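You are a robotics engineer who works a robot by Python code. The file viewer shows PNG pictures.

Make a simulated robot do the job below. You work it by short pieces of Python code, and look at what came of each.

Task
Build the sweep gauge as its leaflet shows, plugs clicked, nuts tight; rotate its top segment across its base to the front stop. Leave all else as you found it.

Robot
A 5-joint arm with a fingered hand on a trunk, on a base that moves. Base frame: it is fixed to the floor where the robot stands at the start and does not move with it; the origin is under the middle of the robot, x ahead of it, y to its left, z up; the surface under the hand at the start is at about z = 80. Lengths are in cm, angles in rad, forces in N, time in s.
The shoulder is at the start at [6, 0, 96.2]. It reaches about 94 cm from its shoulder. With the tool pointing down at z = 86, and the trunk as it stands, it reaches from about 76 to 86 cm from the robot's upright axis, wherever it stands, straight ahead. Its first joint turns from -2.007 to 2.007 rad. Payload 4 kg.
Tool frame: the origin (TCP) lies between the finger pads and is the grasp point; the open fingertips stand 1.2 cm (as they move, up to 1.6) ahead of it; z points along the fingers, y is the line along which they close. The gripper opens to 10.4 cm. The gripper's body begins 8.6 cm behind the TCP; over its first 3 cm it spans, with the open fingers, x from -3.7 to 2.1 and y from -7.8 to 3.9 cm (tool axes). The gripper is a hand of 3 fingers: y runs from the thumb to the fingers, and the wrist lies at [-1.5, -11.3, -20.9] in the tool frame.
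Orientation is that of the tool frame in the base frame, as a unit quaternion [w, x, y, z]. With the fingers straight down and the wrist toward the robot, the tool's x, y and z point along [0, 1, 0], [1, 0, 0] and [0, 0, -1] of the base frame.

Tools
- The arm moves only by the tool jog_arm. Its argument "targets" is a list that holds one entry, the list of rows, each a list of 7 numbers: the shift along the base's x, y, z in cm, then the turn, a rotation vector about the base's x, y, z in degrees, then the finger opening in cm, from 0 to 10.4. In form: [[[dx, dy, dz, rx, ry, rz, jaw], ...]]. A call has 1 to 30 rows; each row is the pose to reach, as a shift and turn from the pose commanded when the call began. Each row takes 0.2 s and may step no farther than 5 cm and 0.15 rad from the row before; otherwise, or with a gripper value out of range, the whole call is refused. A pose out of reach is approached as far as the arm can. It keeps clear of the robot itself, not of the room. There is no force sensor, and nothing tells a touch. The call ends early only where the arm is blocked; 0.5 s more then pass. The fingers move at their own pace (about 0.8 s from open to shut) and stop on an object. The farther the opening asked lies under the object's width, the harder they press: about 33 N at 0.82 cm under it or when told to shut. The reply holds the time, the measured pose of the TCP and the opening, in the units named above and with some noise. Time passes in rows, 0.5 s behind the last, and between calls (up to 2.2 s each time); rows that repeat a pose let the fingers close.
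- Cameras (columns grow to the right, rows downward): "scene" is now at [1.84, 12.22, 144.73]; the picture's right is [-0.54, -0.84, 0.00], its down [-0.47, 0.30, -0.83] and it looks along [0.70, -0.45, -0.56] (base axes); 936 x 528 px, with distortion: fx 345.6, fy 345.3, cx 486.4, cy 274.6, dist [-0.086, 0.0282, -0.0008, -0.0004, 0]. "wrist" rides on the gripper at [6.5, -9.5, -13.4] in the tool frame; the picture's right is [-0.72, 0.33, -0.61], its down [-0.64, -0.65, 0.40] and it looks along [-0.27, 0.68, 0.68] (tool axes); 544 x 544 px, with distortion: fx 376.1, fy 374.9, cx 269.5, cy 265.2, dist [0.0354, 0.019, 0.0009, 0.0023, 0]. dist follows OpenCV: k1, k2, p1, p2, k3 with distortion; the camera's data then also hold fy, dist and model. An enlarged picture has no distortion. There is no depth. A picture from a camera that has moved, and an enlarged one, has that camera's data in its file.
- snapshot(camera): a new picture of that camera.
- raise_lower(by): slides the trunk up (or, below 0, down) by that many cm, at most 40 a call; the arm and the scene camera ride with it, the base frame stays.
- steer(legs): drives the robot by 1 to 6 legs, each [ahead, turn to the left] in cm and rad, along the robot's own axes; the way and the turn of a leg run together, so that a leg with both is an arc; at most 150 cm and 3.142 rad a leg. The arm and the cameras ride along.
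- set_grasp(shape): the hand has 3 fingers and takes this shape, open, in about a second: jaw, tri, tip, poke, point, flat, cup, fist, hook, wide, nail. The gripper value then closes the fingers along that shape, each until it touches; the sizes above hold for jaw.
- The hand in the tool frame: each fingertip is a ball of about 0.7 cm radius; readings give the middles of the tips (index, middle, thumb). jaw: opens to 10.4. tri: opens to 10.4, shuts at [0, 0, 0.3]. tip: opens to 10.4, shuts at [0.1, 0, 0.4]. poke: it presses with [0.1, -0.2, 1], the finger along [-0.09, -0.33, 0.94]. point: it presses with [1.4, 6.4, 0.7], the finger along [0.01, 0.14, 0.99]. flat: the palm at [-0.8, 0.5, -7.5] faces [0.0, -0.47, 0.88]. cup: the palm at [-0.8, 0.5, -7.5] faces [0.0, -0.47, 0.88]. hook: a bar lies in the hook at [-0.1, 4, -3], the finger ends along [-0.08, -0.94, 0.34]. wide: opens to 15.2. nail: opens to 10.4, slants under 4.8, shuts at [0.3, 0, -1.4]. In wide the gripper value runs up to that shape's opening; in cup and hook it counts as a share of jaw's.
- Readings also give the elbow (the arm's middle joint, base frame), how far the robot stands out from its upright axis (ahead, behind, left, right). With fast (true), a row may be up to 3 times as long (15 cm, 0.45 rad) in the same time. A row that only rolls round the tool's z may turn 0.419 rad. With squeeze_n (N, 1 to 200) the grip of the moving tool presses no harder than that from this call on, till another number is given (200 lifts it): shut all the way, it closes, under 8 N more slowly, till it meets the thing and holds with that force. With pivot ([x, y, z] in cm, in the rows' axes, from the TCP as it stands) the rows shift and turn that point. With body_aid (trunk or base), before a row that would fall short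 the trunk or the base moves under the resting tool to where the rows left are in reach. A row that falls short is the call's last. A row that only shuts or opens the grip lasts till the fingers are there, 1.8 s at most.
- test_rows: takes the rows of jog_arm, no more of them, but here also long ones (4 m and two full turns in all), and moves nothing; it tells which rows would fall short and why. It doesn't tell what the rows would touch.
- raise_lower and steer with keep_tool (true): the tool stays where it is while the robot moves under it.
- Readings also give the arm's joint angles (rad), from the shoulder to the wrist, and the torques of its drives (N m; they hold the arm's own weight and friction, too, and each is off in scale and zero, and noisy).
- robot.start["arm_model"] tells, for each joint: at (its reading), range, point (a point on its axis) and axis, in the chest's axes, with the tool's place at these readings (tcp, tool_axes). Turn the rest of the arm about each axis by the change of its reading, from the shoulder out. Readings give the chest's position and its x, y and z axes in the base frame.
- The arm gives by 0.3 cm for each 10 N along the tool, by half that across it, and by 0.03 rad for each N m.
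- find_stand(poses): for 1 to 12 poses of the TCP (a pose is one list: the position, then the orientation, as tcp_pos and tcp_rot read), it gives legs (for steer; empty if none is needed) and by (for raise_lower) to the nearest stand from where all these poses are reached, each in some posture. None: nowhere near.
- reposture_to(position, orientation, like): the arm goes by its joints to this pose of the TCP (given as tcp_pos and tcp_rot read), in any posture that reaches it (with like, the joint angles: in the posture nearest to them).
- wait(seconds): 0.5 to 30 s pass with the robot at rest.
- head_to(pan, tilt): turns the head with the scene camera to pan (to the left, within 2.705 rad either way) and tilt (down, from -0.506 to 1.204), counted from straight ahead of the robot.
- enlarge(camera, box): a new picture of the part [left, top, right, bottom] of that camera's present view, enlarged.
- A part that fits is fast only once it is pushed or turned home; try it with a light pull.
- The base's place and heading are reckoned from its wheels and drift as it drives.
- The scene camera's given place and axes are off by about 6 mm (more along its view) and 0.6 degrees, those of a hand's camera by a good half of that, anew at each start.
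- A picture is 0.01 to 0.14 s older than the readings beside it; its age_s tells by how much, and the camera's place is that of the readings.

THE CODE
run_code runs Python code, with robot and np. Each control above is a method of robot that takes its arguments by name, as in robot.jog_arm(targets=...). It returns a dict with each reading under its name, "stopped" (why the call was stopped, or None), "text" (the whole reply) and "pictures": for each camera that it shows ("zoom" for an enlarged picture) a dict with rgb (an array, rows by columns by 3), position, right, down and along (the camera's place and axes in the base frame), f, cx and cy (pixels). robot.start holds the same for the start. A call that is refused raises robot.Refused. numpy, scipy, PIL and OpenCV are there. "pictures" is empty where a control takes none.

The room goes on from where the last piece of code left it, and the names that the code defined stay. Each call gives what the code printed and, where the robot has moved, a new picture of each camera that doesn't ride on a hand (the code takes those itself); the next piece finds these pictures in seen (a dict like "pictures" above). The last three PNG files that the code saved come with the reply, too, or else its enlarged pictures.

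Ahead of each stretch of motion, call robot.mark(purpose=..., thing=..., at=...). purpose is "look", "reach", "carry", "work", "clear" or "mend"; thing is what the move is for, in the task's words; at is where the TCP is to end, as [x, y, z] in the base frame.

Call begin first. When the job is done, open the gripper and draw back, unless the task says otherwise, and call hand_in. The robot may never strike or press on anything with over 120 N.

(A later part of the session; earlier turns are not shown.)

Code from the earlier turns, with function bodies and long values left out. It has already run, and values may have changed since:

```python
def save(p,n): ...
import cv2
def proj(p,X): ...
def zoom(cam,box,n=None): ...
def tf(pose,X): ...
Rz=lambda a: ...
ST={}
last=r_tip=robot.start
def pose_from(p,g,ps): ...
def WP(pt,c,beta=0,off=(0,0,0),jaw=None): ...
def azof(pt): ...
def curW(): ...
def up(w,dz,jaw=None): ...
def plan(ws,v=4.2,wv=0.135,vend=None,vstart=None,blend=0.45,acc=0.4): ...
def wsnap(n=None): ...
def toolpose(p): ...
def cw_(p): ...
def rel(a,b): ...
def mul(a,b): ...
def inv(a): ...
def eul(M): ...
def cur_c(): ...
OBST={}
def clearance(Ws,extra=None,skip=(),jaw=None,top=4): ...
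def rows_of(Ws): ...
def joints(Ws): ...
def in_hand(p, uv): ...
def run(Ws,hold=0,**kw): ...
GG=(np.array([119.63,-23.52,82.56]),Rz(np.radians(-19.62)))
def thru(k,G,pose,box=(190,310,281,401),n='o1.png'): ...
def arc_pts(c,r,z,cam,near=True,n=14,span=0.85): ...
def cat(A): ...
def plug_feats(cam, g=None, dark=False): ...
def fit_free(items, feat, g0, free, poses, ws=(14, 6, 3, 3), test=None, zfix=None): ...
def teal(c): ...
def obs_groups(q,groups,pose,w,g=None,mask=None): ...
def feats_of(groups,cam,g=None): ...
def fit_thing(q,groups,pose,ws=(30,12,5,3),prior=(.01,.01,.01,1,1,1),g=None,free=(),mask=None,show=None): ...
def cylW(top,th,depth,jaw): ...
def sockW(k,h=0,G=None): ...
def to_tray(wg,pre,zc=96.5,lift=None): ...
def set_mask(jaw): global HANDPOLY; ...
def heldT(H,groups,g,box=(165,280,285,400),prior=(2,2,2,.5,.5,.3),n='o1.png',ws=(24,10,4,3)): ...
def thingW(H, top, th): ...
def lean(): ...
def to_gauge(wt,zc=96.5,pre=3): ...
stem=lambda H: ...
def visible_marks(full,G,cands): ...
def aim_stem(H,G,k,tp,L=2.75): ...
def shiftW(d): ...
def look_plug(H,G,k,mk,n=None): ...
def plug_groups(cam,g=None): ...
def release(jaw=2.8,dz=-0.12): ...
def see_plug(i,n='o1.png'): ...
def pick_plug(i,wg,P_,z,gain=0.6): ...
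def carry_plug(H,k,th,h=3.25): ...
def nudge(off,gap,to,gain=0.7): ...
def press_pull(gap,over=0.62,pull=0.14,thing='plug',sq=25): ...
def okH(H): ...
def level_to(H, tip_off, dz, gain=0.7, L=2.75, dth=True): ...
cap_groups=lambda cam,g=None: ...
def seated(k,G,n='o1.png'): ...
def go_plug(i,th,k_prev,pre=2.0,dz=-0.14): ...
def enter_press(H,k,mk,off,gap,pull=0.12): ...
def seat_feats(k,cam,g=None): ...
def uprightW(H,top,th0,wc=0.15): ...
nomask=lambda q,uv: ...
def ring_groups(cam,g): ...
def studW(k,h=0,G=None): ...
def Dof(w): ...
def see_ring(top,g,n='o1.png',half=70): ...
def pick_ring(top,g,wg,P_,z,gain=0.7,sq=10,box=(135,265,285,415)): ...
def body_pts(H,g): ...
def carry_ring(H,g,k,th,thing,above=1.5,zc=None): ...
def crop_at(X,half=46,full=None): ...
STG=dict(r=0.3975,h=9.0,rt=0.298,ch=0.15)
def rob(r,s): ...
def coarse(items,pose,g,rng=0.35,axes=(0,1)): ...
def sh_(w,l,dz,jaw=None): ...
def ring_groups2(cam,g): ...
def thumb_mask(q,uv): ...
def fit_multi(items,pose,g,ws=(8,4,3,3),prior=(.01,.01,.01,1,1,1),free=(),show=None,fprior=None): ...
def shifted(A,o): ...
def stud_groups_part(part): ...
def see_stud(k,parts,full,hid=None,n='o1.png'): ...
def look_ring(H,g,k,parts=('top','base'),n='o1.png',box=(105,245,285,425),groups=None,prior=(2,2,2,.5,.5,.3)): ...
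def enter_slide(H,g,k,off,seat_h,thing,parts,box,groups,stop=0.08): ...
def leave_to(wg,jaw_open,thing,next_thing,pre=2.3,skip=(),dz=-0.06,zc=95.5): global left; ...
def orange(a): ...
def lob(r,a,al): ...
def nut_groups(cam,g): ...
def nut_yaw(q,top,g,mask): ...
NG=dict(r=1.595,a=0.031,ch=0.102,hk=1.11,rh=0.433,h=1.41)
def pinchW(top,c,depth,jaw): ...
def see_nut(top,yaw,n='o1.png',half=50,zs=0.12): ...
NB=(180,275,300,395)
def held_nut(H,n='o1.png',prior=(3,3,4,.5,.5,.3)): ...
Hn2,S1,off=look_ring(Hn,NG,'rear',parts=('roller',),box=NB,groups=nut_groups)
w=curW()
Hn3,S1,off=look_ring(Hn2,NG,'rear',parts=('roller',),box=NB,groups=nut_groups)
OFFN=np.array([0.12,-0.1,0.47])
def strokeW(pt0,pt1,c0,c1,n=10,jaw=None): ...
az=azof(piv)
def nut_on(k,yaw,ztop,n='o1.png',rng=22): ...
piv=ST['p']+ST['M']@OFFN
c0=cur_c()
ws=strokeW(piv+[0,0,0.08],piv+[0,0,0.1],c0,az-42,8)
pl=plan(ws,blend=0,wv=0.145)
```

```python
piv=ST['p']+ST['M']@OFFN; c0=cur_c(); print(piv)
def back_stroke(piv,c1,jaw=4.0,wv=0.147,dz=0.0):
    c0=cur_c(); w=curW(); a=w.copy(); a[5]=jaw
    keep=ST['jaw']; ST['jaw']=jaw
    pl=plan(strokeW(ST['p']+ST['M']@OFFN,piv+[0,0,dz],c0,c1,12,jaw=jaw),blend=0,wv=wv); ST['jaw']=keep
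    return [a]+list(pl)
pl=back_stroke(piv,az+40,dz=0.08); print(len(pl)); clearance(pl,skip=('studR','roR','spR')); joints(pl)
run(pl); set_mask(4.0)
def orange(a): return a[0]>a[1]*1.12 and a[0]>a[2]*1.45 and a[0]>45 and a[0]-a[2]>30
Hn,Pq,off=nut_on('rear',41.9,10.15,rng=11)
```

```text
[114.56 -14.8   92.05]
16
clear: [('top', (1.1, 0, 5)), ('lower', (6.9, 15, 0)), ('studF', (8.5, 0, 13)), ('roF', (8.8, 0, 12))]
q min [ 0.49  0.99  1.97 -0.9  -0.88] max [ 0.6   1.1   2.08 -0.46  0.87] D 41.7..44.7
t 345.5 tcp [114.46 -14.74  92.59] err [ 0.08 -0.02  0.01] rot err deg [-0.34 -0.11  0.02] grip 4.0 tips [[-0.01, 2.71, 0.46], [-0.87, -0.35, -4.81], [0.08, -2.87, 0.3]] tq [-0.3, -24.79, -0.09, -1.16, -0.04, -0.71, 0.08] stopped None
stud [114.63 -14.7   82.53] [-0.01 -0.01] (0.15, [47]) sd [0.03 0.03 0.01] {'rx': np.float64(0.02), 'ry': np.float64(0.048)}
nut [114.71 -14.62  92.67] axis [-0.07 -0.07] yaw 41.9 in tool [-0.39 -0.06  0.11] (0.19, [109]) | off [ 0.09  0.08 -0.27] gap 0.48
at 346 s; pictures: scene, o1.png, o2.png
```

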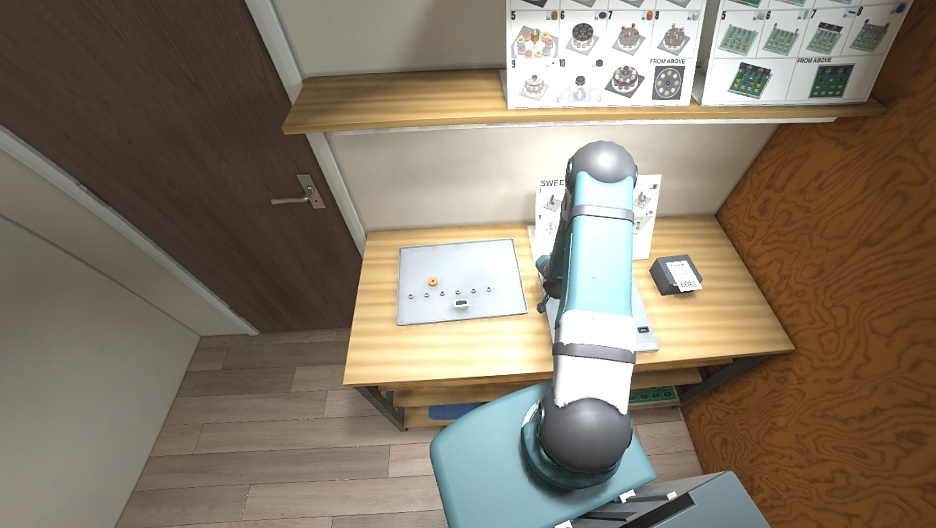

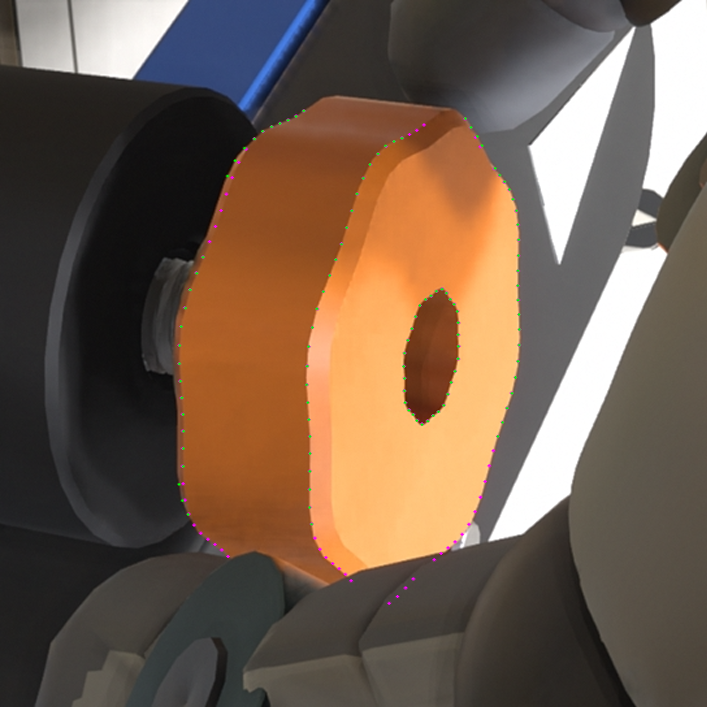

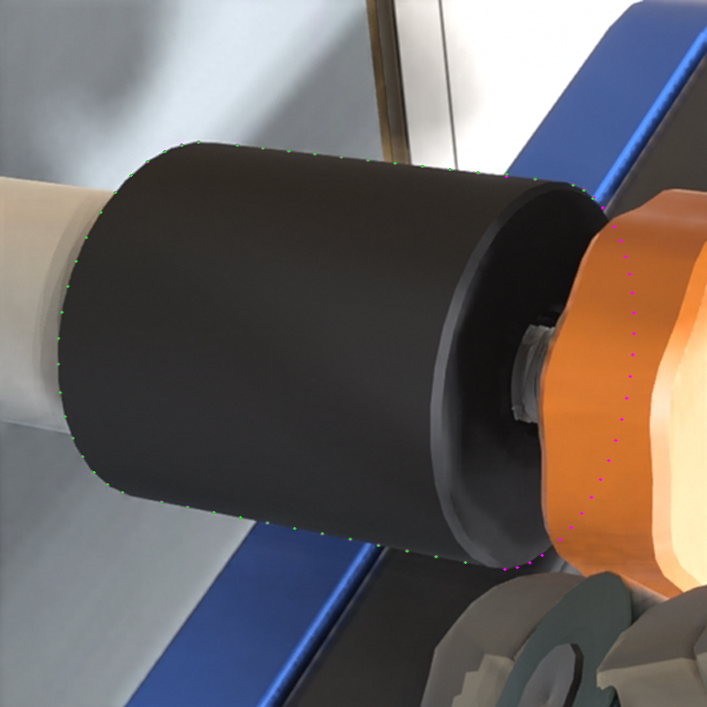

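```python
NG=dict(r=1.584,a=0.031,ch=0.101,hk=1.102,rh=0.43,h=1.40)
def nut_gap(k,yaw,rng=0):
    H,Pq,off=nut_on(k,yaw,10.0,rng=rng); cam=np.array(wsnap()['position']); v=Pq[0]-cam; vh=np.hypot(v[0],v[1]); al=(off[:2]@v[:2])/vh
    g=off[2]+0.75-al*v[2]/vh; print('gap on axis %.3f'%g); return H,Pq,g
Hn,Pq,g0=nut_gap('rear',41.9)
def turn_stroke(c1,dz=-0.04,sq=6,wv=0.147):
    piv=ST['p']+ST['M']@OFFN; c0=cur_c(); w=curW(); a=w.copy(); a[5]=0; keep=ST['jaw']; ST['jaw']=0
    pl=plan(strokeW(piv,piv+[0,0,dz],c0,c1,12,jaw=0),blend=0,wv=wv); ST['jaw']=keep
    return run([a]+list(pl),squeeze_n=sq)
turn_stroke(az-42); set_mask(3.0); H_,P_,o_=nut_on('rear',41.9-80,10.1,rng=11)
run(back_stroke(ST['p']+ST['M']@OFFN,az+40)); set_mask(4.0)
Hn,Pq,g1=nut_gap('rear',eul(P_[1])[2])
```

```text
stud [114.63 -14.7   82.53] [-0.01 -0.01] (0.15, [47]) sd [0.03 0.03 0.01] {'rx': np.float64(0.02), 'ry': np.float64(0.048)}
nut [114.63 -14.69  92.72] axis [-0.06 -0.08] yaw 41.8 in tool [-0.35 -0.12  0.02] (0.17, [110]) | off [ 0.01  0.01 -0.21] gap 0.54
gap on axis 0.544
t 349.8 tcp [114.97 -15.03  92.51] err [0.22 0.1  0.11] rot err deg [ 0.09  0.12 -0.15] grip 2.63 tips [[-0.05, 1.94, 0.39], [-0.85, -0.26, -5.85], [0.08, -2.17, 0.29]] tq [0.65, -22.02, -0.01, 0.78, -0.03, -0.18, -0.12] stopped None
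stud [114.75 -14.81  82.56] [ 0. -0.] (0.07, [10]) sd [0.04 0.04 0.07] {'rx': np.float64(0.02), 'ry': np.float64(0.048)}
nut [114.72 -14.86  92.82] axis [ 0.05 -0.18] yaw 3.3 in tool [ 0.56 -0.15 -0.12] (0.18, [89]) | off [-0.03 -0.04 -0.14] gap 0.61
t 354.3 tcp [114.4  -14.69  92.6 ] err [0.02 0.03 0.06] rot err deg [-0.12 -0.1   0.09] grip 3.88 tips [[-0.04, 2.72, 0.43], [-0.82, -0.43, -4.65], [0.05, -2.82, 0.34]] tq [-0.64, -25.7, -0.08, -0.64, -0.05, -0.69, -0.04] stopped None
stud [114.7  -14.74  82.45] [-0.01 -0.02] (0.16, [47]) sd [0.03 0.03 0.01] {'rx': np.float64(0.02), 'ry': np.float64(0.048)}
nut [114.73 -14.72  92.6 ] axis [-0.15 -0.14] yaw 3.3 in tool [-0.41 -0.07  0.04] (0.13, [110]) | off [ 0.02  0.02 -0.25] gap 0.50
gap on axis 0.511
at 354 s; pictures: scene, o1.png, o2.png
```

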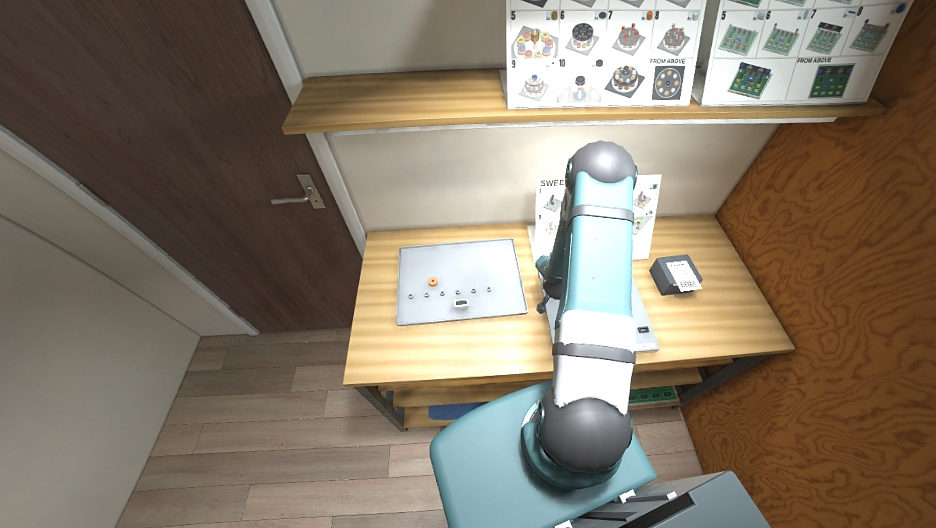

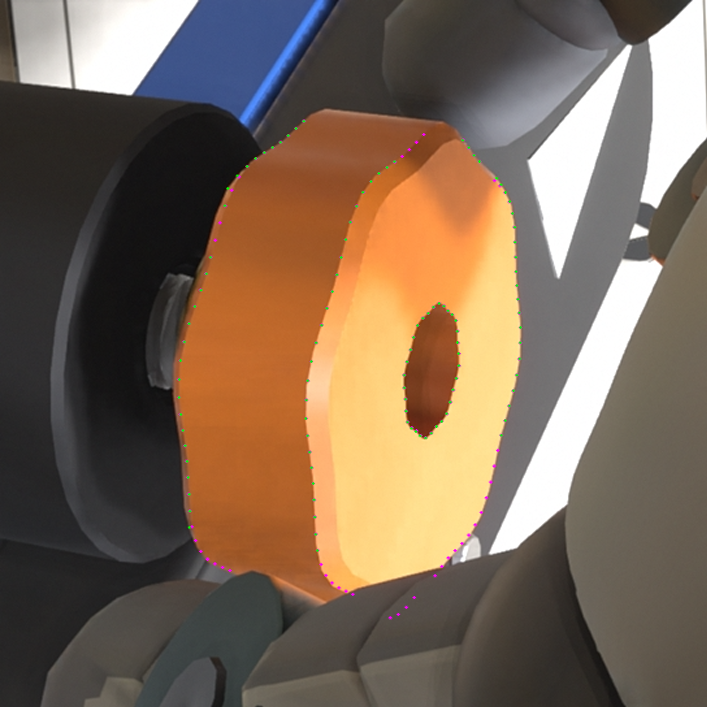

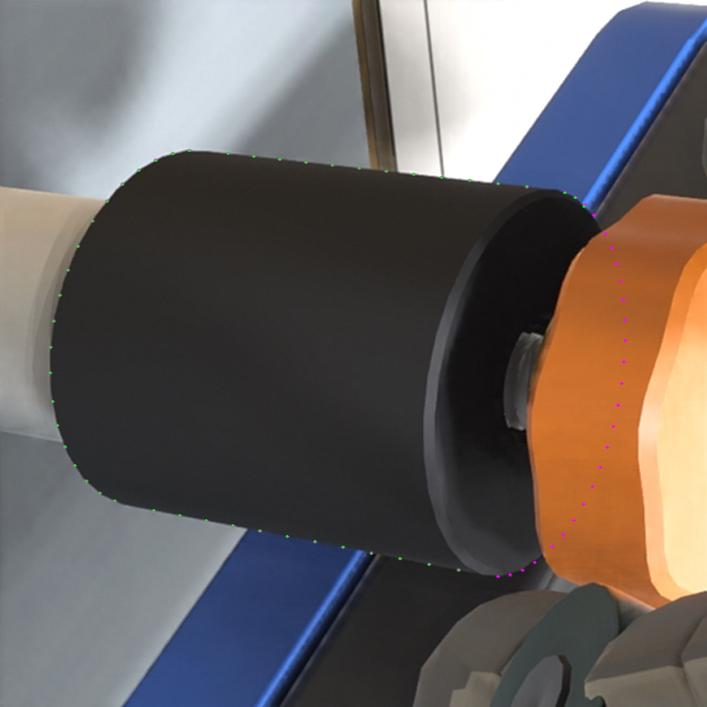

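```python
IT=np.array([-0.03,2.72,0.44])
def tipW(X):
    p=np.array(X)-ST['M']@IT; c=cur_c(); return WP(np.array(X),c,off=IT,jaw=ST['jaw'])
def orbit(top,a0,turns,e=1.12,h=0.32,n=12,pitch=0.125):
    N=int(round(turns*n)); return [tipW(np.array(top)+[e*np.cos(np.radians(a0-360*i/n)),e*np.sin(np.radians(a0-360*i/n)),h-pitch*i/n]) for i in range(1,N+1)],a0-360*N/n
top=ST['p']+ST['M']@Hn[0]; c0=cur_c(); print('nut top (cmd frame)',top,c0,'tip now',ST['p']+ST['M']@IT-top)
pol=lambda r_,a,h:top+[r_*np.cos(np.radians(a)),r_*np.sin(np.radians(a)),h]
C_NUT=c0
def tipW(X):
    # same lean; yaw follows the arm's plane
    X=np.array(X); c=C_NUT+azof(X-ST['M']@(IT-OFFN))-az; return WP(X,c,off=IT,jaw=ST['jaw'])
lead=[tipW(pol(2.8,c0,0.2)),tipW(pol(2.45,c0,1.0)),tipW(pol(1.6,c0-8,1.1)),tipW(pol(1.15,c0-20,0.75)),tipW(pol(1.12,c0-35,0.4))]
orb,a1=orbit(top,c0-35,1.25)
pl=lead+orb; clearance(pl,skip=('studR','roR','spR')); print(len(pl)); print(np.array(rows_of(pl))[[0,4,7,10,13]])
robot.mark(purpose='work',thing='nut',at=[float(x) for x in pl[-1][:3]])
run(pl,squeeze_n=200)
full=wsnap('w.png'); z=crop_at(studW('rear',9.6),60,full); save(z,'o3.png')
```

```text
nut top (cmd frame) [114.74 -14.75  92.75] 96.25313778899783 tip now [-0.38  2.77 -0.55]
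clear: [('top', (2.2, 18, 0)), ('lower', (6.1, 19, 0)), ('roF', (6.6, 9, 1)), ('studF', (7.4, 9, 1))]
20
[[ 0.07  0.02  0.75 -0.    0.   -0.06  4.  ]
 [ 0.82 -1.78  0.95 -0.02  0.17 -1.98  4.  ]
 [ 1.2  -3.3   0.84 -0.03  0.31 -3.41  4.  ]
 [-0.27 -3.75  0.81 -0.03  0.33 -2.3   4.  ]
 [-0.64 -2.23  0.78 -0.02  0.18 -0.85  4.  ]]
t 358.7 tcp [115.49 -17.81  93.66] err [-0.08  0.21  0.41] rot err deg [ 0.69 -0.1  -0.1 ] grip 3.88 tips [[-0.01, 2.62, 0.36], [-0.82, -0.43, -4.65], [0.05, -2.82, 0.34]] tq [2.61, -18.57, -0.06, -0.13, -0.05, 0.34, -0.21] stopped None
at 359 s; pictures: scene, w.png, o3.png
```

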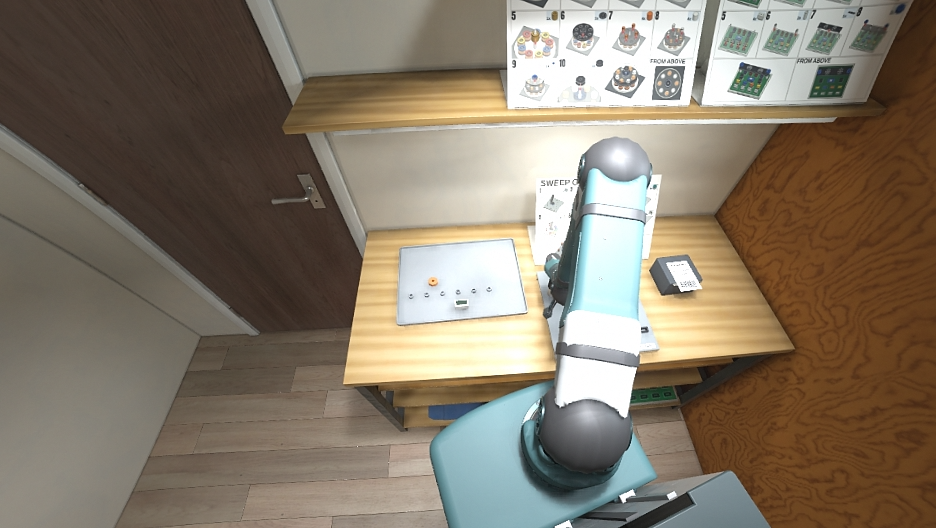

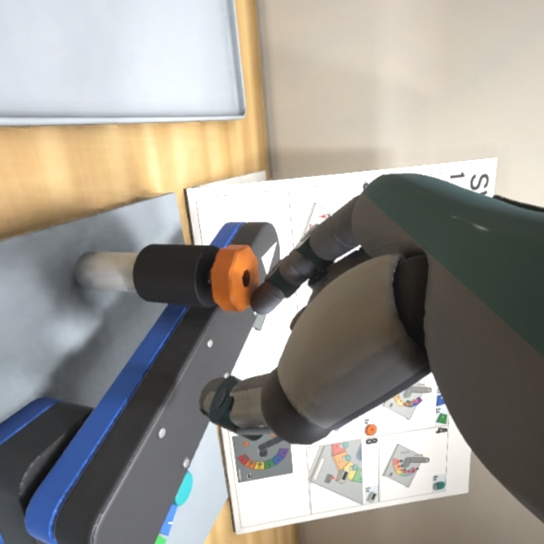

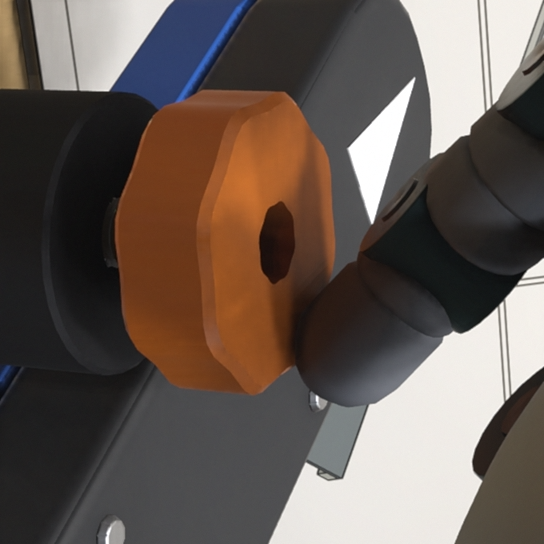

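```python
sc=zoom('scene',(515,240,675,365),'s1.png')
def nut_on(k,yaw,ztop,n='o1.png',rng=22,srch=0.3):
    full=wsnap(); top=studW(k,ztop); z=crop_at(top-[0,0,0.5],52,full); it=[(cw_(z),nut_groups,thumb_mask)]; best=None
    for y in yaw+np.arange(-rng,rng+1,11):
        Pq=coarse(it,(top,Rz(np.radians(y))),NG,rng=srch); Pq,_=fit_multi(it,Pq,NG,ws=(14,7,3,3),prior=(2,2,6,.5,.5,.3)); sc=fit_multi.info[1][0]/(0.3+fit_multi.info[0])
        if best is None or sc>best[0]: best=(sc,Pq)
    Pq,_=fit_multi(it,best[1],NG,ws=(4,3),prior=(2,2,6,.5,.5,.3),show=n); inf=fit_multi.info; H=rel(toolpose(z),Pq)
    def hid(q,uv):
        a=np.linspace(0,2*np.pi,24); ring=np.c_[np.cos(a),np.sin(a),0*a]*1.72
        poly=cv2.convexHull(proj(q,tf(Pq,np.vstack([ring,ring-[0,0,1.15]]))).astype('f4'))
        return in_hand(q,uv)|np.array([cv2.pointPolygonTest(poly,(float(a),float(b)),False)>=0 for a,b in uv])
    it=[(cw_(crop_at(np.r_[Pq[0][:2],GG[0][2]+6.4],62,full)),stud_groups_part('roller'),hid)]; S=coarse(it,(np.r_[Pq[0][:2],GG[0][2]],GG[1]),STG)
    S,_=fit_multi(it,S,STG,prior=(.1,.1,.01,1,1,.1),show='o2.png'); off=Pq[0]-tf(S,[[0,0,9.0+NG['h']]])[0]
    print('nut',Pq[0],'axis',np.degrees(Pq[1][:2,2]),'yaw %.1f'%(eul(Pq[1])[2]%45),'in tool',H[0],inf[:2],'| stud',S[0],fit_multi.info[:2],'off',off); return H,Pq,off
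def nut_gap(k,yaw,rng=0,srch=0.3,ztop=10.0):
    H,Pq,off=nut_on(k,yaw,ztop,rng=rng,srch=srch); cam=np.array(wsnap()['position']); v=Pq[0]-cam; vh=np.hypot(v[0],v[1]); al=(off[:2]@v[:2])/vh
    g=off[2]+0.75-al*v[2]/vh; print('gap on axis %.3f'%g); return H,Pq,g
Hn,Pq,g2=nut_gap('rear',20,rng=22,srch=1.0)
print('tip rel nut',tf(toolpose(wsnap()),[last['fingertips'][0]])[0]-Pq[0])
```

```text
nut [113.73 -15.31  92.69] axis [ 0.07 -0.02] yaw 44.0 in tool [ 1.66  2.5  -0.04] (0.16, [128]) | stud [113.77 -15.27  82.52] (0.13, [48]) off [-0.04 -0.04 -0.23]
gap on axis 0.494
tip rel nut [1.59 0.19 0.65]
at 359 s; pictures: s1.png, o1.png, o2.png
```

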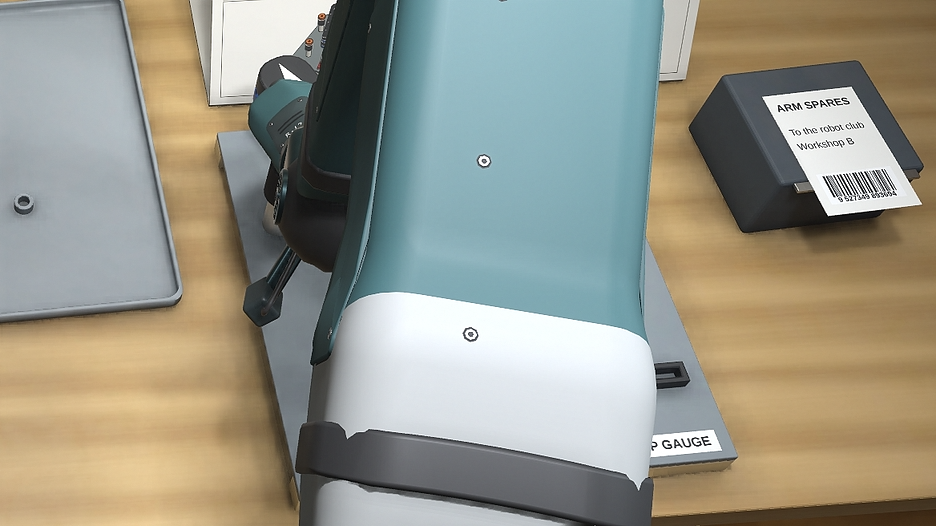

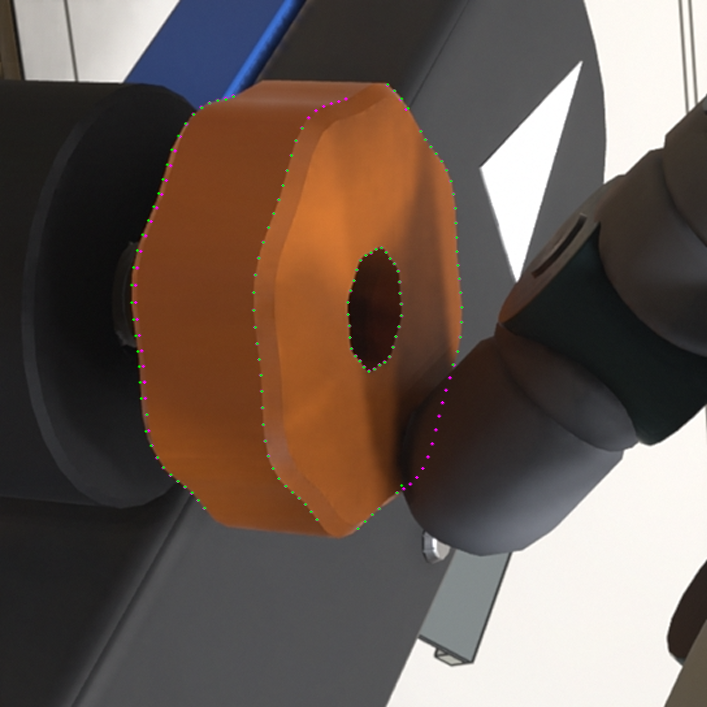

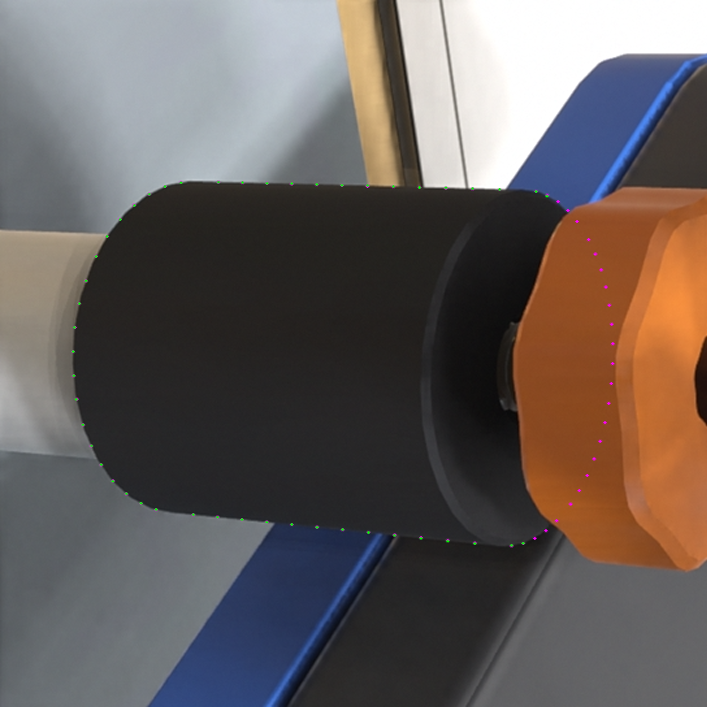

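```python
ntop=Pq[0].copy(); az=azof(ntop); w=curW()
wp=WP(ntop-[0,0,0.55],az+40,off=OFFN,jaw=4.0)
robot.mark(purpose='mend',thing='nut',at=[float(x) for x in wp[:3]])
a=up(w,0.55); a[:2]+=[-0.05,0.1]; b=up(a,0.6); c_=up(wp,1.9)
pl=plan([a,b,c_,up(wp,1.3)],v=1.2,vend=0.4); print(len(pl)); run(pl,squeeze_n=8)
Hn,Pq,g2=nut_gap('rear',44,rng=0,srch=1.2); full=wsnap('w.png'); sc=zoom('scene',(515,240,675,365),'s1.png')
```

```text
7
t 360.4 tcp [113.59 -15.18  93.97] err [0.05 0.05 0.08] rot err deg [ 0.06  0.08 -0.18] grip 3.93 tips [[-0.04, 2.72, 0.4], [-0.82, -0.43, -4.65], [0.07, -2.98, 0.24]] tq [-0.14, -25.55, -0.18, -0.52, -0.04, -0.78, 0.04] stopped None
nut [113.73 -15.24  92.78] axis [-0.06 -0.06] yaw 43.8 in tool [ 0.52 -0.23  1.04] (0.21, [134]) | stud [113.77 -15.21  82.61] (0.16, [48]) off [-0.04 -0.03 -0.23]
gap on axis 0.491
at 360 s; pictures: scene, o2.png, w.png, s1.png
```

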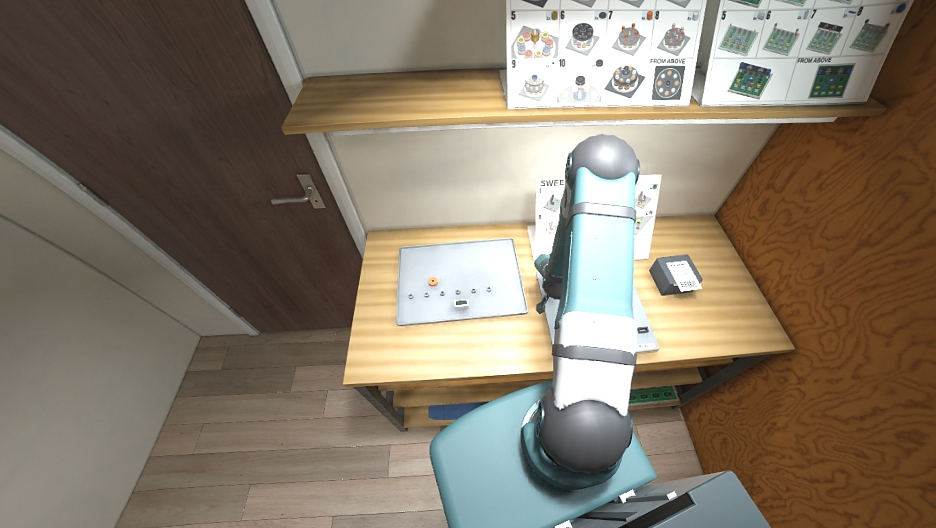

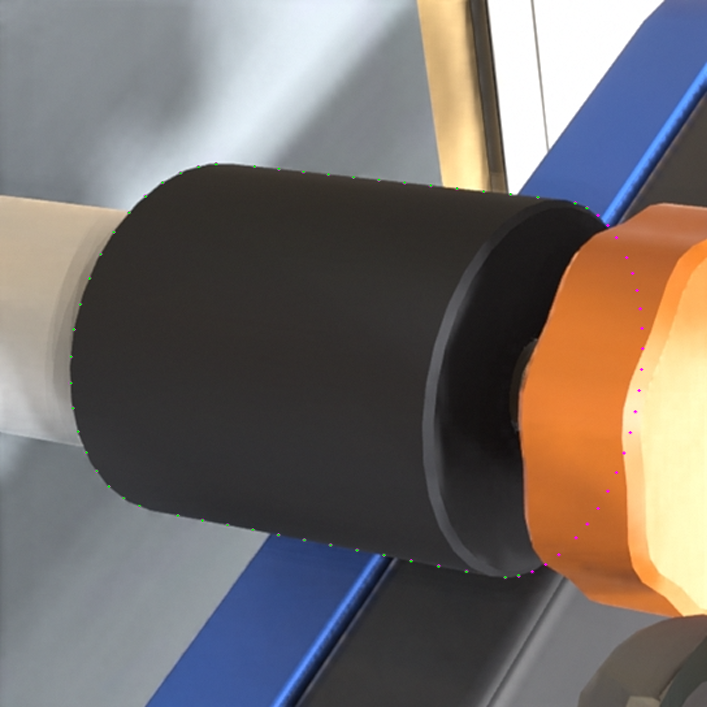

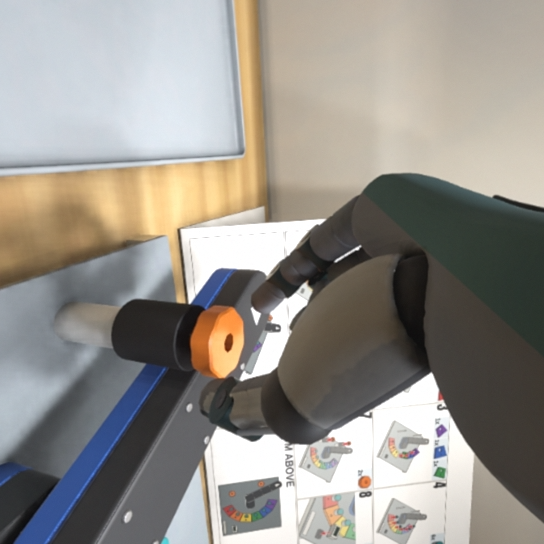

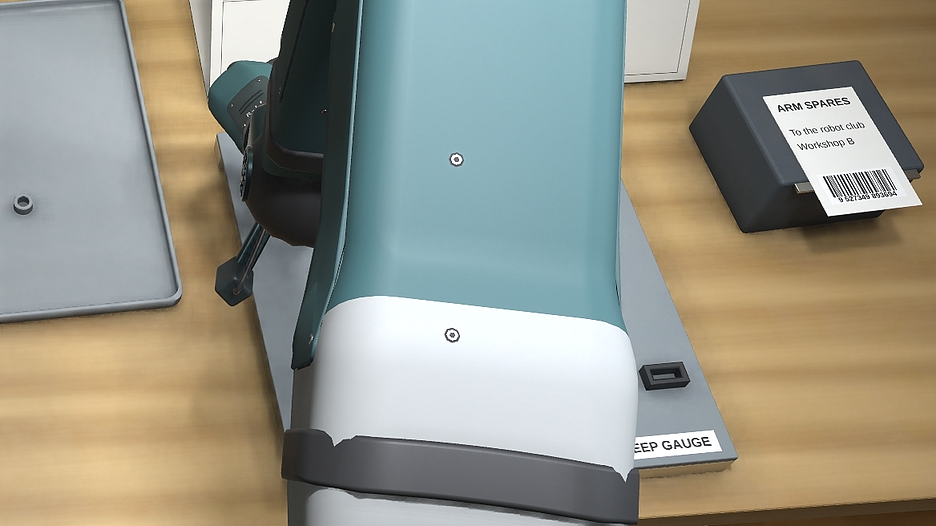

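```python
def move_gauge(Gn):
    global GG
    T=mul(Gn,inv(GG))
    for n in list(OBST):
        if n.startswith(('in ','stud','spR','spF','roR','roF','lower','top','nutR','nutF')):
            t,a,b,rr,z1=OBST[n]; OBST[n]=(t,tf(T,[[*a,82.56]])[0][:2],tf(T,[[*b,82.56]])[0][:2],rr,z1)
    GG=Gn
GG0=GG; cr=tf(GG,[[21.2,-15.8,0]])[0]; Q=Rz(0.029); move_gauge((cr+Q@(GG[0]-cr),Q@GG[1])); print(GG[0],eul(GG[1]),studW('rear'))
def cycleW(piv,az,dz=-0.03,jaw=4.0,f0=40,f1=-42,wv=0.15,wb=0.22,back=True):
    keep=dict(ST); w=curW(); a=w.copy(); a[5]=0; ST['jaw']=0; c0=cur_c()
    go=list(plan(strokeW(ST['p']+ST['M']@OFFN,piv+[0,0,dz],c0,az+f1,12,jaw=0),blend=0,wv=wv)); out=[a]+go
    if back:
        e=go[-1]; ST['p']=e[:3].copy(); ST['M']=pose_from(e[:3],e[3],e[4]); ST['jaw']=jaw; o=e.copy(); o[5]=jaw
        out+=[o]+list(plan(strokeW(piv+[0,0,dz],piv+[0,0,dz],az+f1,az+f0,12,jaw=jaw),blend=0,wv=wb))
    ST.update(keep); return out
top=ST['p']+ST['M']@Hn[0]; piv=top-[0,0,0.55]; az=azof(piv)
wp=WP(piv,az+40,off=OFFN,jaw=4.0); robot.mark(purpose='work',thing='nut',at=[float(x) for x in wp[:3]])
run(plan([wp],v=1.0,vend=0.3))
Hn,Pq,g=nut_gap('rear',44); print('axis point in tool',Hn[0]+ST['M'].T@[0,0,-0.55])
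pl=cycleW(piv,az); print(len(pl)); t0=last['t']
run(pl,squeeze_n=8,fast=True); print('cycle time',last['t']-t0)
Hn,Pq,g=nut_gap('rear',44-82,rng=11); print('axis point in tool',Hn[0]+ST['M'].T@[0,0,-0.55])
```

```text
[119.   -23.95  82.56] [  0.     0.   -17.96] [113.81 -15.35  82.56]
t 361.4 tcp [113.72 -15.28  92.57] err [ 0.15  0.08 -0.07] rot err deg [ 0.06  0.08 -0.08] grip 3.93 tips [[-0.04, 2.72, 0.4], [-0.82, -0.43, -4.65], [0.07, -2.98, 0.24]] tq [0.43, -25.31, -0.1, -0.82, -0.08, -0.65, -0.05] stopped None
nut [113.95 -15.25  92.76] axis [-0.07 -0.2 ] yaw 44.0 in tool [-0.27 -0.03  0.05] (0.19, [112]) | stud [113.97 -15.25  82.62] (0.2, [47]) off [-0.01  0.01 -0.26]
gap on axis 0.490
axis point in tool [ 0.05 -0.03  0.49]
28
t 368.5 tcp [113.76 -15.37  92.59] err [ 0.19 -0.01 -0.02] rot err deg [ 0.06 -0.03 -0.09] grip 4.16 tips [[-0.04, 2.72, 0.4], [-0.9, -0.4, -4.71], [-0.03, -2.83, 0.26]] tq [0.35, -25.26, -0.21, -0.52, -0.01, -0.72, 0.07] stopped None
cycle time 7.100000000000023
nut [113.85 -15.28  92.68] axis [-0.05 -0.11] yaw 4.1 in tool [-0.18 -0.1   0.01] (0.13, [112]) | stud [113.85 -15.29  82.57] (0.16, [47]) off [-0.01  0.01 -0.29]
gap on axis 0.461
axis point in tool [ 0.14 -0.1   0.46]
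at 369 s; pictures: scene, o1.png, o2.png
```

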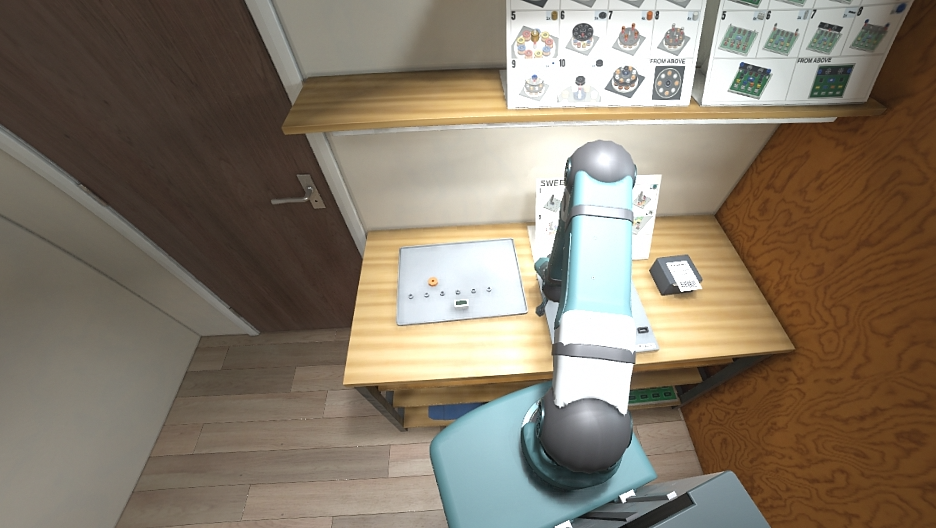

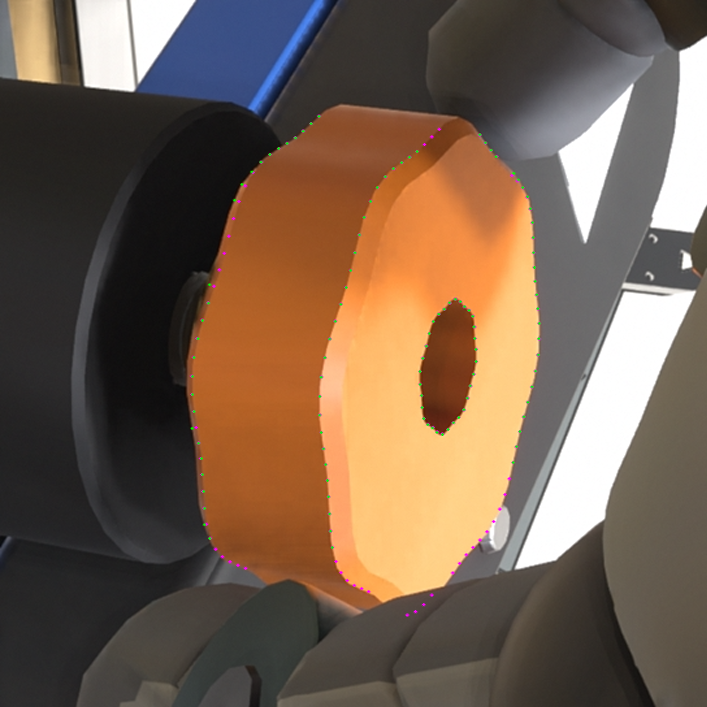

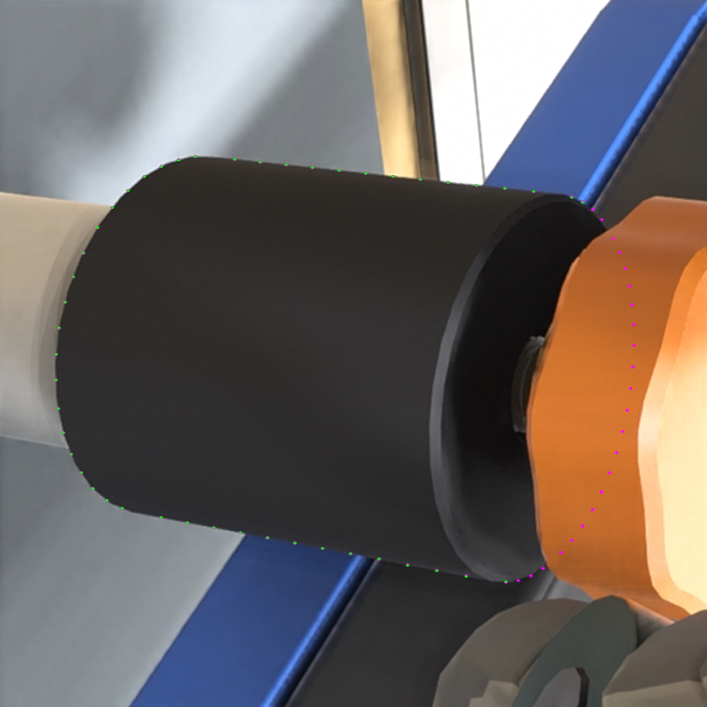

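```python
import io,contextlib
def quiet(f,*a,**k):
    b=io.StringIO()
    with contextlib.redirect_stdout(b): r=f(*a,**k)
    return r
NS=dict(yaw=4.1,g=g,piv=piv-[0,0,0.03],H=Hn,n=0)
def run_down(k,n,sq=8,stop_gap=0.04):
    for i in range(n):
        ax=ST['p']+ST['M']@NS['H'][0]-[0,0,0.55]; NS['piv']=NS['piv']+0.4*(ax-NS['piv'])
        az=azof(NS['piv']); pl=cycleW(NS['piv'],az); quiet(run,pl,squeeze_n=sq,fast=True); NS['piv']=NS['piv']-[0,0,0.03]
        H,Pq,g=quiet(nut_gap,k,NS['yaw']-84,rng=11,srch=0.45,ztop=9.65+NS['g']); y=eul(Pq[1])[2]%45; d=84+((NS['yaw']-y-84+22.5)%45-22.5)
        print('t %.0f turned %.1f gap %.3f (%.3f) nut %s axis pt %s tq %s'%(last['t'],d,g,g-NS['g'],Pq[0].round(2),(H[0]+ST['M'].T@[0,0,-0.55]).round(2),last['joint torques'][:2]))
        dg=g-NS['g']; NS.update(yaw=y,g=g,H=H,P=Pq,n=NS['n']+1)
        if abs(d-84)>8 or dg>-0.015 or g<stop_gap: print('STOP'); break
run_down('rear',6)
```

```text
t 376 turned 62.1 gap 0.440 (-0.021) nut [113.75 -15.25  92.67] axis pt [ 0.12 -0.07  0.56] tq [-0.22, -24.31]
STOP
at 376 s; pictures: scene, o1.png, o2.png
```

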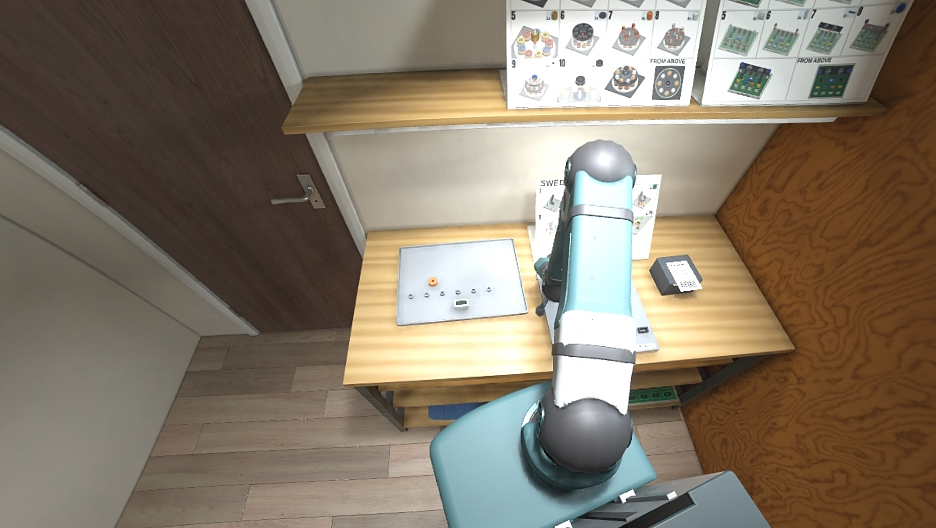

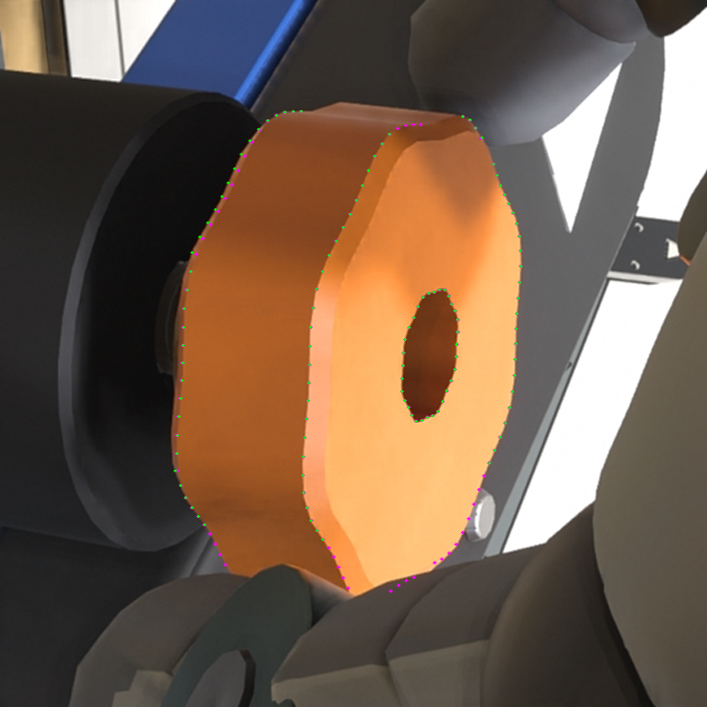

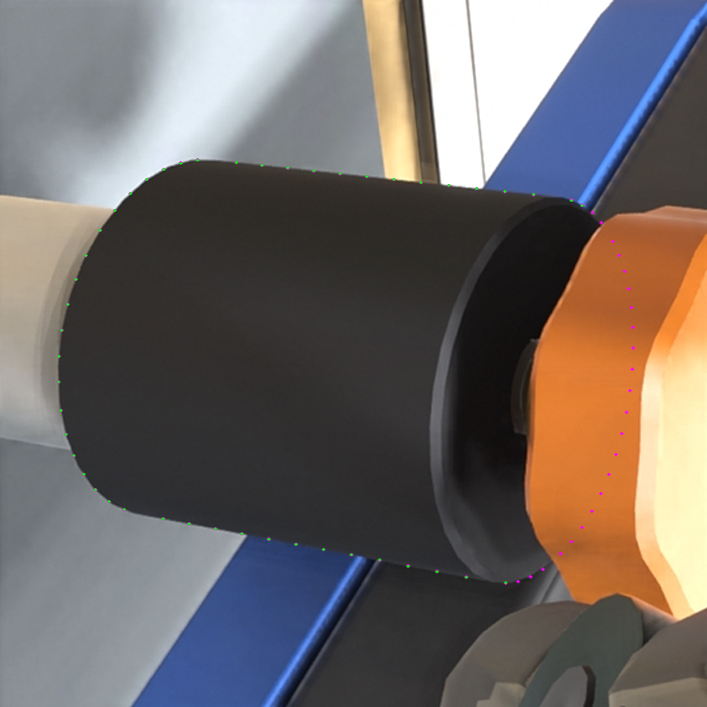

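```python
run_down('rear',3)
```

```text
t 384 turned 79.1 gap 0.406 (-0.034) nut [113.75 -15.28  92.58] axis pt [ 0.08 -0.03  0.49] tq [-0.11, -24.17]
t 391 turned 83.7 gap 0.381 (-0.025) nut [113.84 -15.3   92.51] axis pt [ 0.06 -0.08  0.48] tq [-0.02, -24.17]
t 398 turned 61.9 gap 0.359 (-0.022) nut [113.81 -15.32  92.51] axis pt [ 0.09 -0.12  0.43] tq [-0.35, -24.45]
STOP
at 398 s; pictures: scene, o1.png, o2.png
```

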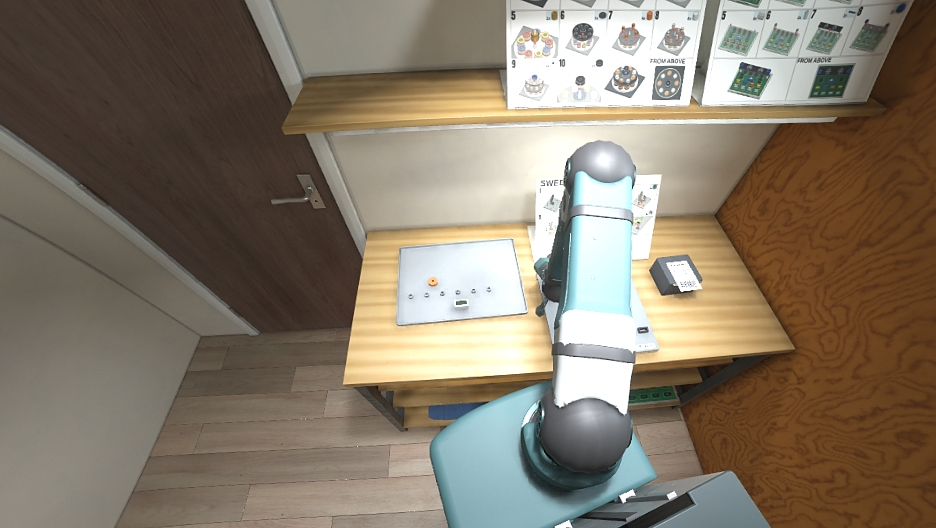

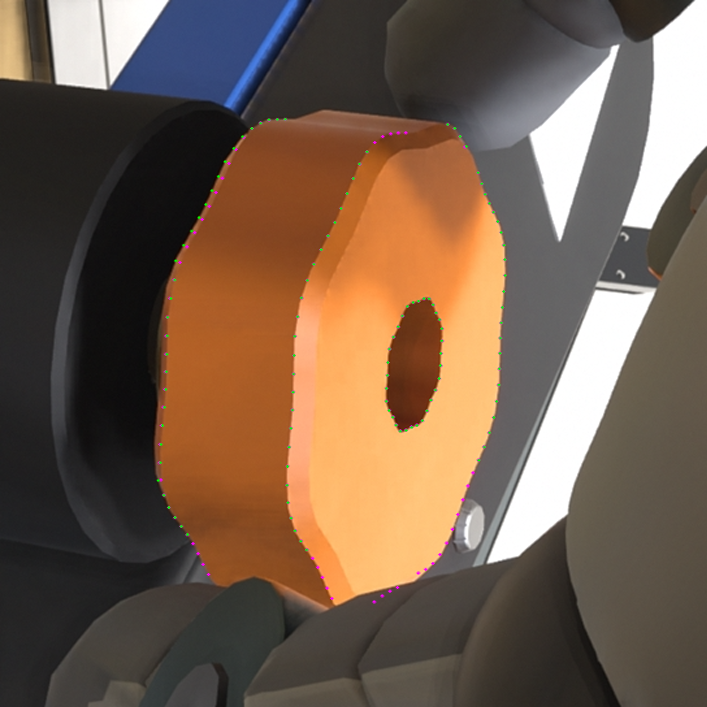

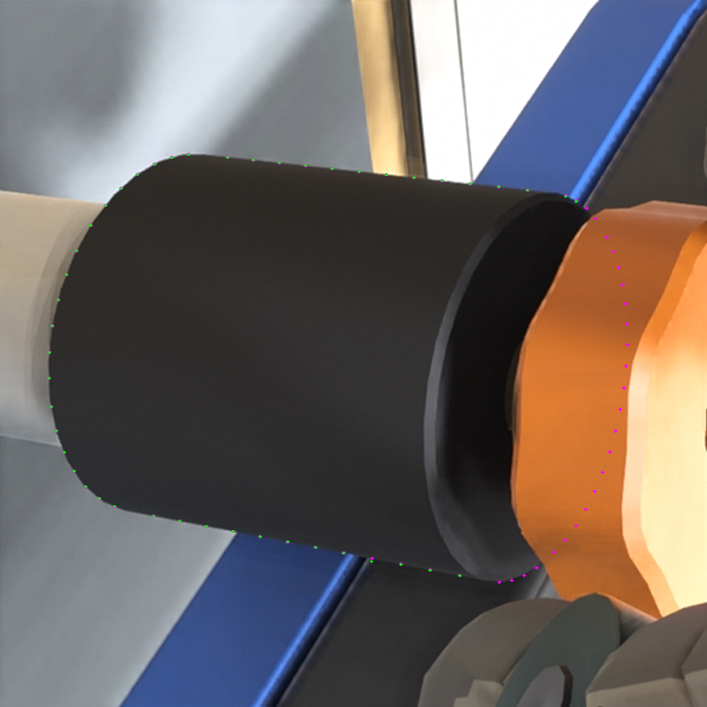

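```python
def cycleW(piv,az,dz=-0.031,jaw=4.0,f0=43.5,f1=-46,wv=0.175,wb=0.25,back=True):
    keep=dict(ST); w=curW(); a=w.copy(); a[5]=0; ST['jaw']=0; c0=cur_c()
    go=list(plan(strokeW(ST['p']+ST['M']@OFFN,piv+[0,0,dz],c0,az+f1,14,jaw=0),blend=0,wv=wv)); out=[a]+go
    if back:
        e=go[-1]; ST['p']=e[:3].copy(); ST['M']=pose_from(e[:3],e[3],e[4]); ST['jaw']=jaw; o=e.copy(); o[5]=jaw
        out+=[o]+list(plan(strokeW(piv+[0,0,dz],piv+[0,0,dz],az+f1,az+f0,14,jaw=jaw),blend=0,wv=wb))
    ST.update(keep); return out
pl=cycleW(NS['piv'],azof(NS['piv'])); print(len(pl)); clearance(pl,skip=('studR','roR','spR'),jaw=4.0); joints(pl)
def run_down(k,n,sq=8,stop_gap=0.04,exp=89):
    for i in range(n):
        ax=ST['p']+ST['M']@NS['H'][0]-[0,0,0.55]; NS['piv']=NS['piv']+0.4*(ax-NS['piv'])
        az=azof(NS['piv']); pl=cycleW(NS['piv'],az); assert len(pl)<=30; quiet(run,pl,squeeze_n=sq,fast=True); NS['piv']=NS['piv']-[0,0,0.031]
        H,Pq,g=quiet(nut_gap,k,NS['yaw']-exp,rng=11,srch=0.45,ztop=9.65+NS['g']); y=eul(Pq[1])[2]%45; d=exp-5+((NS['yaw']-y-exp+5+22.5)%45-22.5)
        print('t %.0f turned %.1f yaw %.1f gap %.3f (%.3f) nut %s axis pt %s tq %s'%(last['t'],d,y,g,g-NS['g'],Pq[0].round(2),(H[0]+ST['M'].T@[0,0,-0.55]).round(2),last['joint torques'][:2]))
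        dg=g-NS['g']; NS.update(yaw=y,g=g,H=H,P=Pq,n=NS['n']+1)
        if abs(d-exp)>12 or dg>-0.015 or g<stop_gap: print('STOP'); break
if len(pl)<=30: run_down('rear',4)
```

```text
26
clear: [('top', (1.1, 16, 5)), ('lower', (6.8, 25, 0)), ('studF', (7.2, 14, 13)), ('roF', (7.6, 14, 13))]
q min [ 0.48  0.98  2.   -1.04 -0.96] max [ 0.6   1.15  2.11 -0.48  0.97] D 40.8..43.9
t 405 turned 83.2 yaw 39.1 gap 0.346 (-0.014) nut [113.75 -15.24  92.44] axis pt [ 0.18 -0.04  0.5 ] tq [-0.84, -24.14]
STOP
at 405 s; pictures: scene, o1.png, o2.png
```

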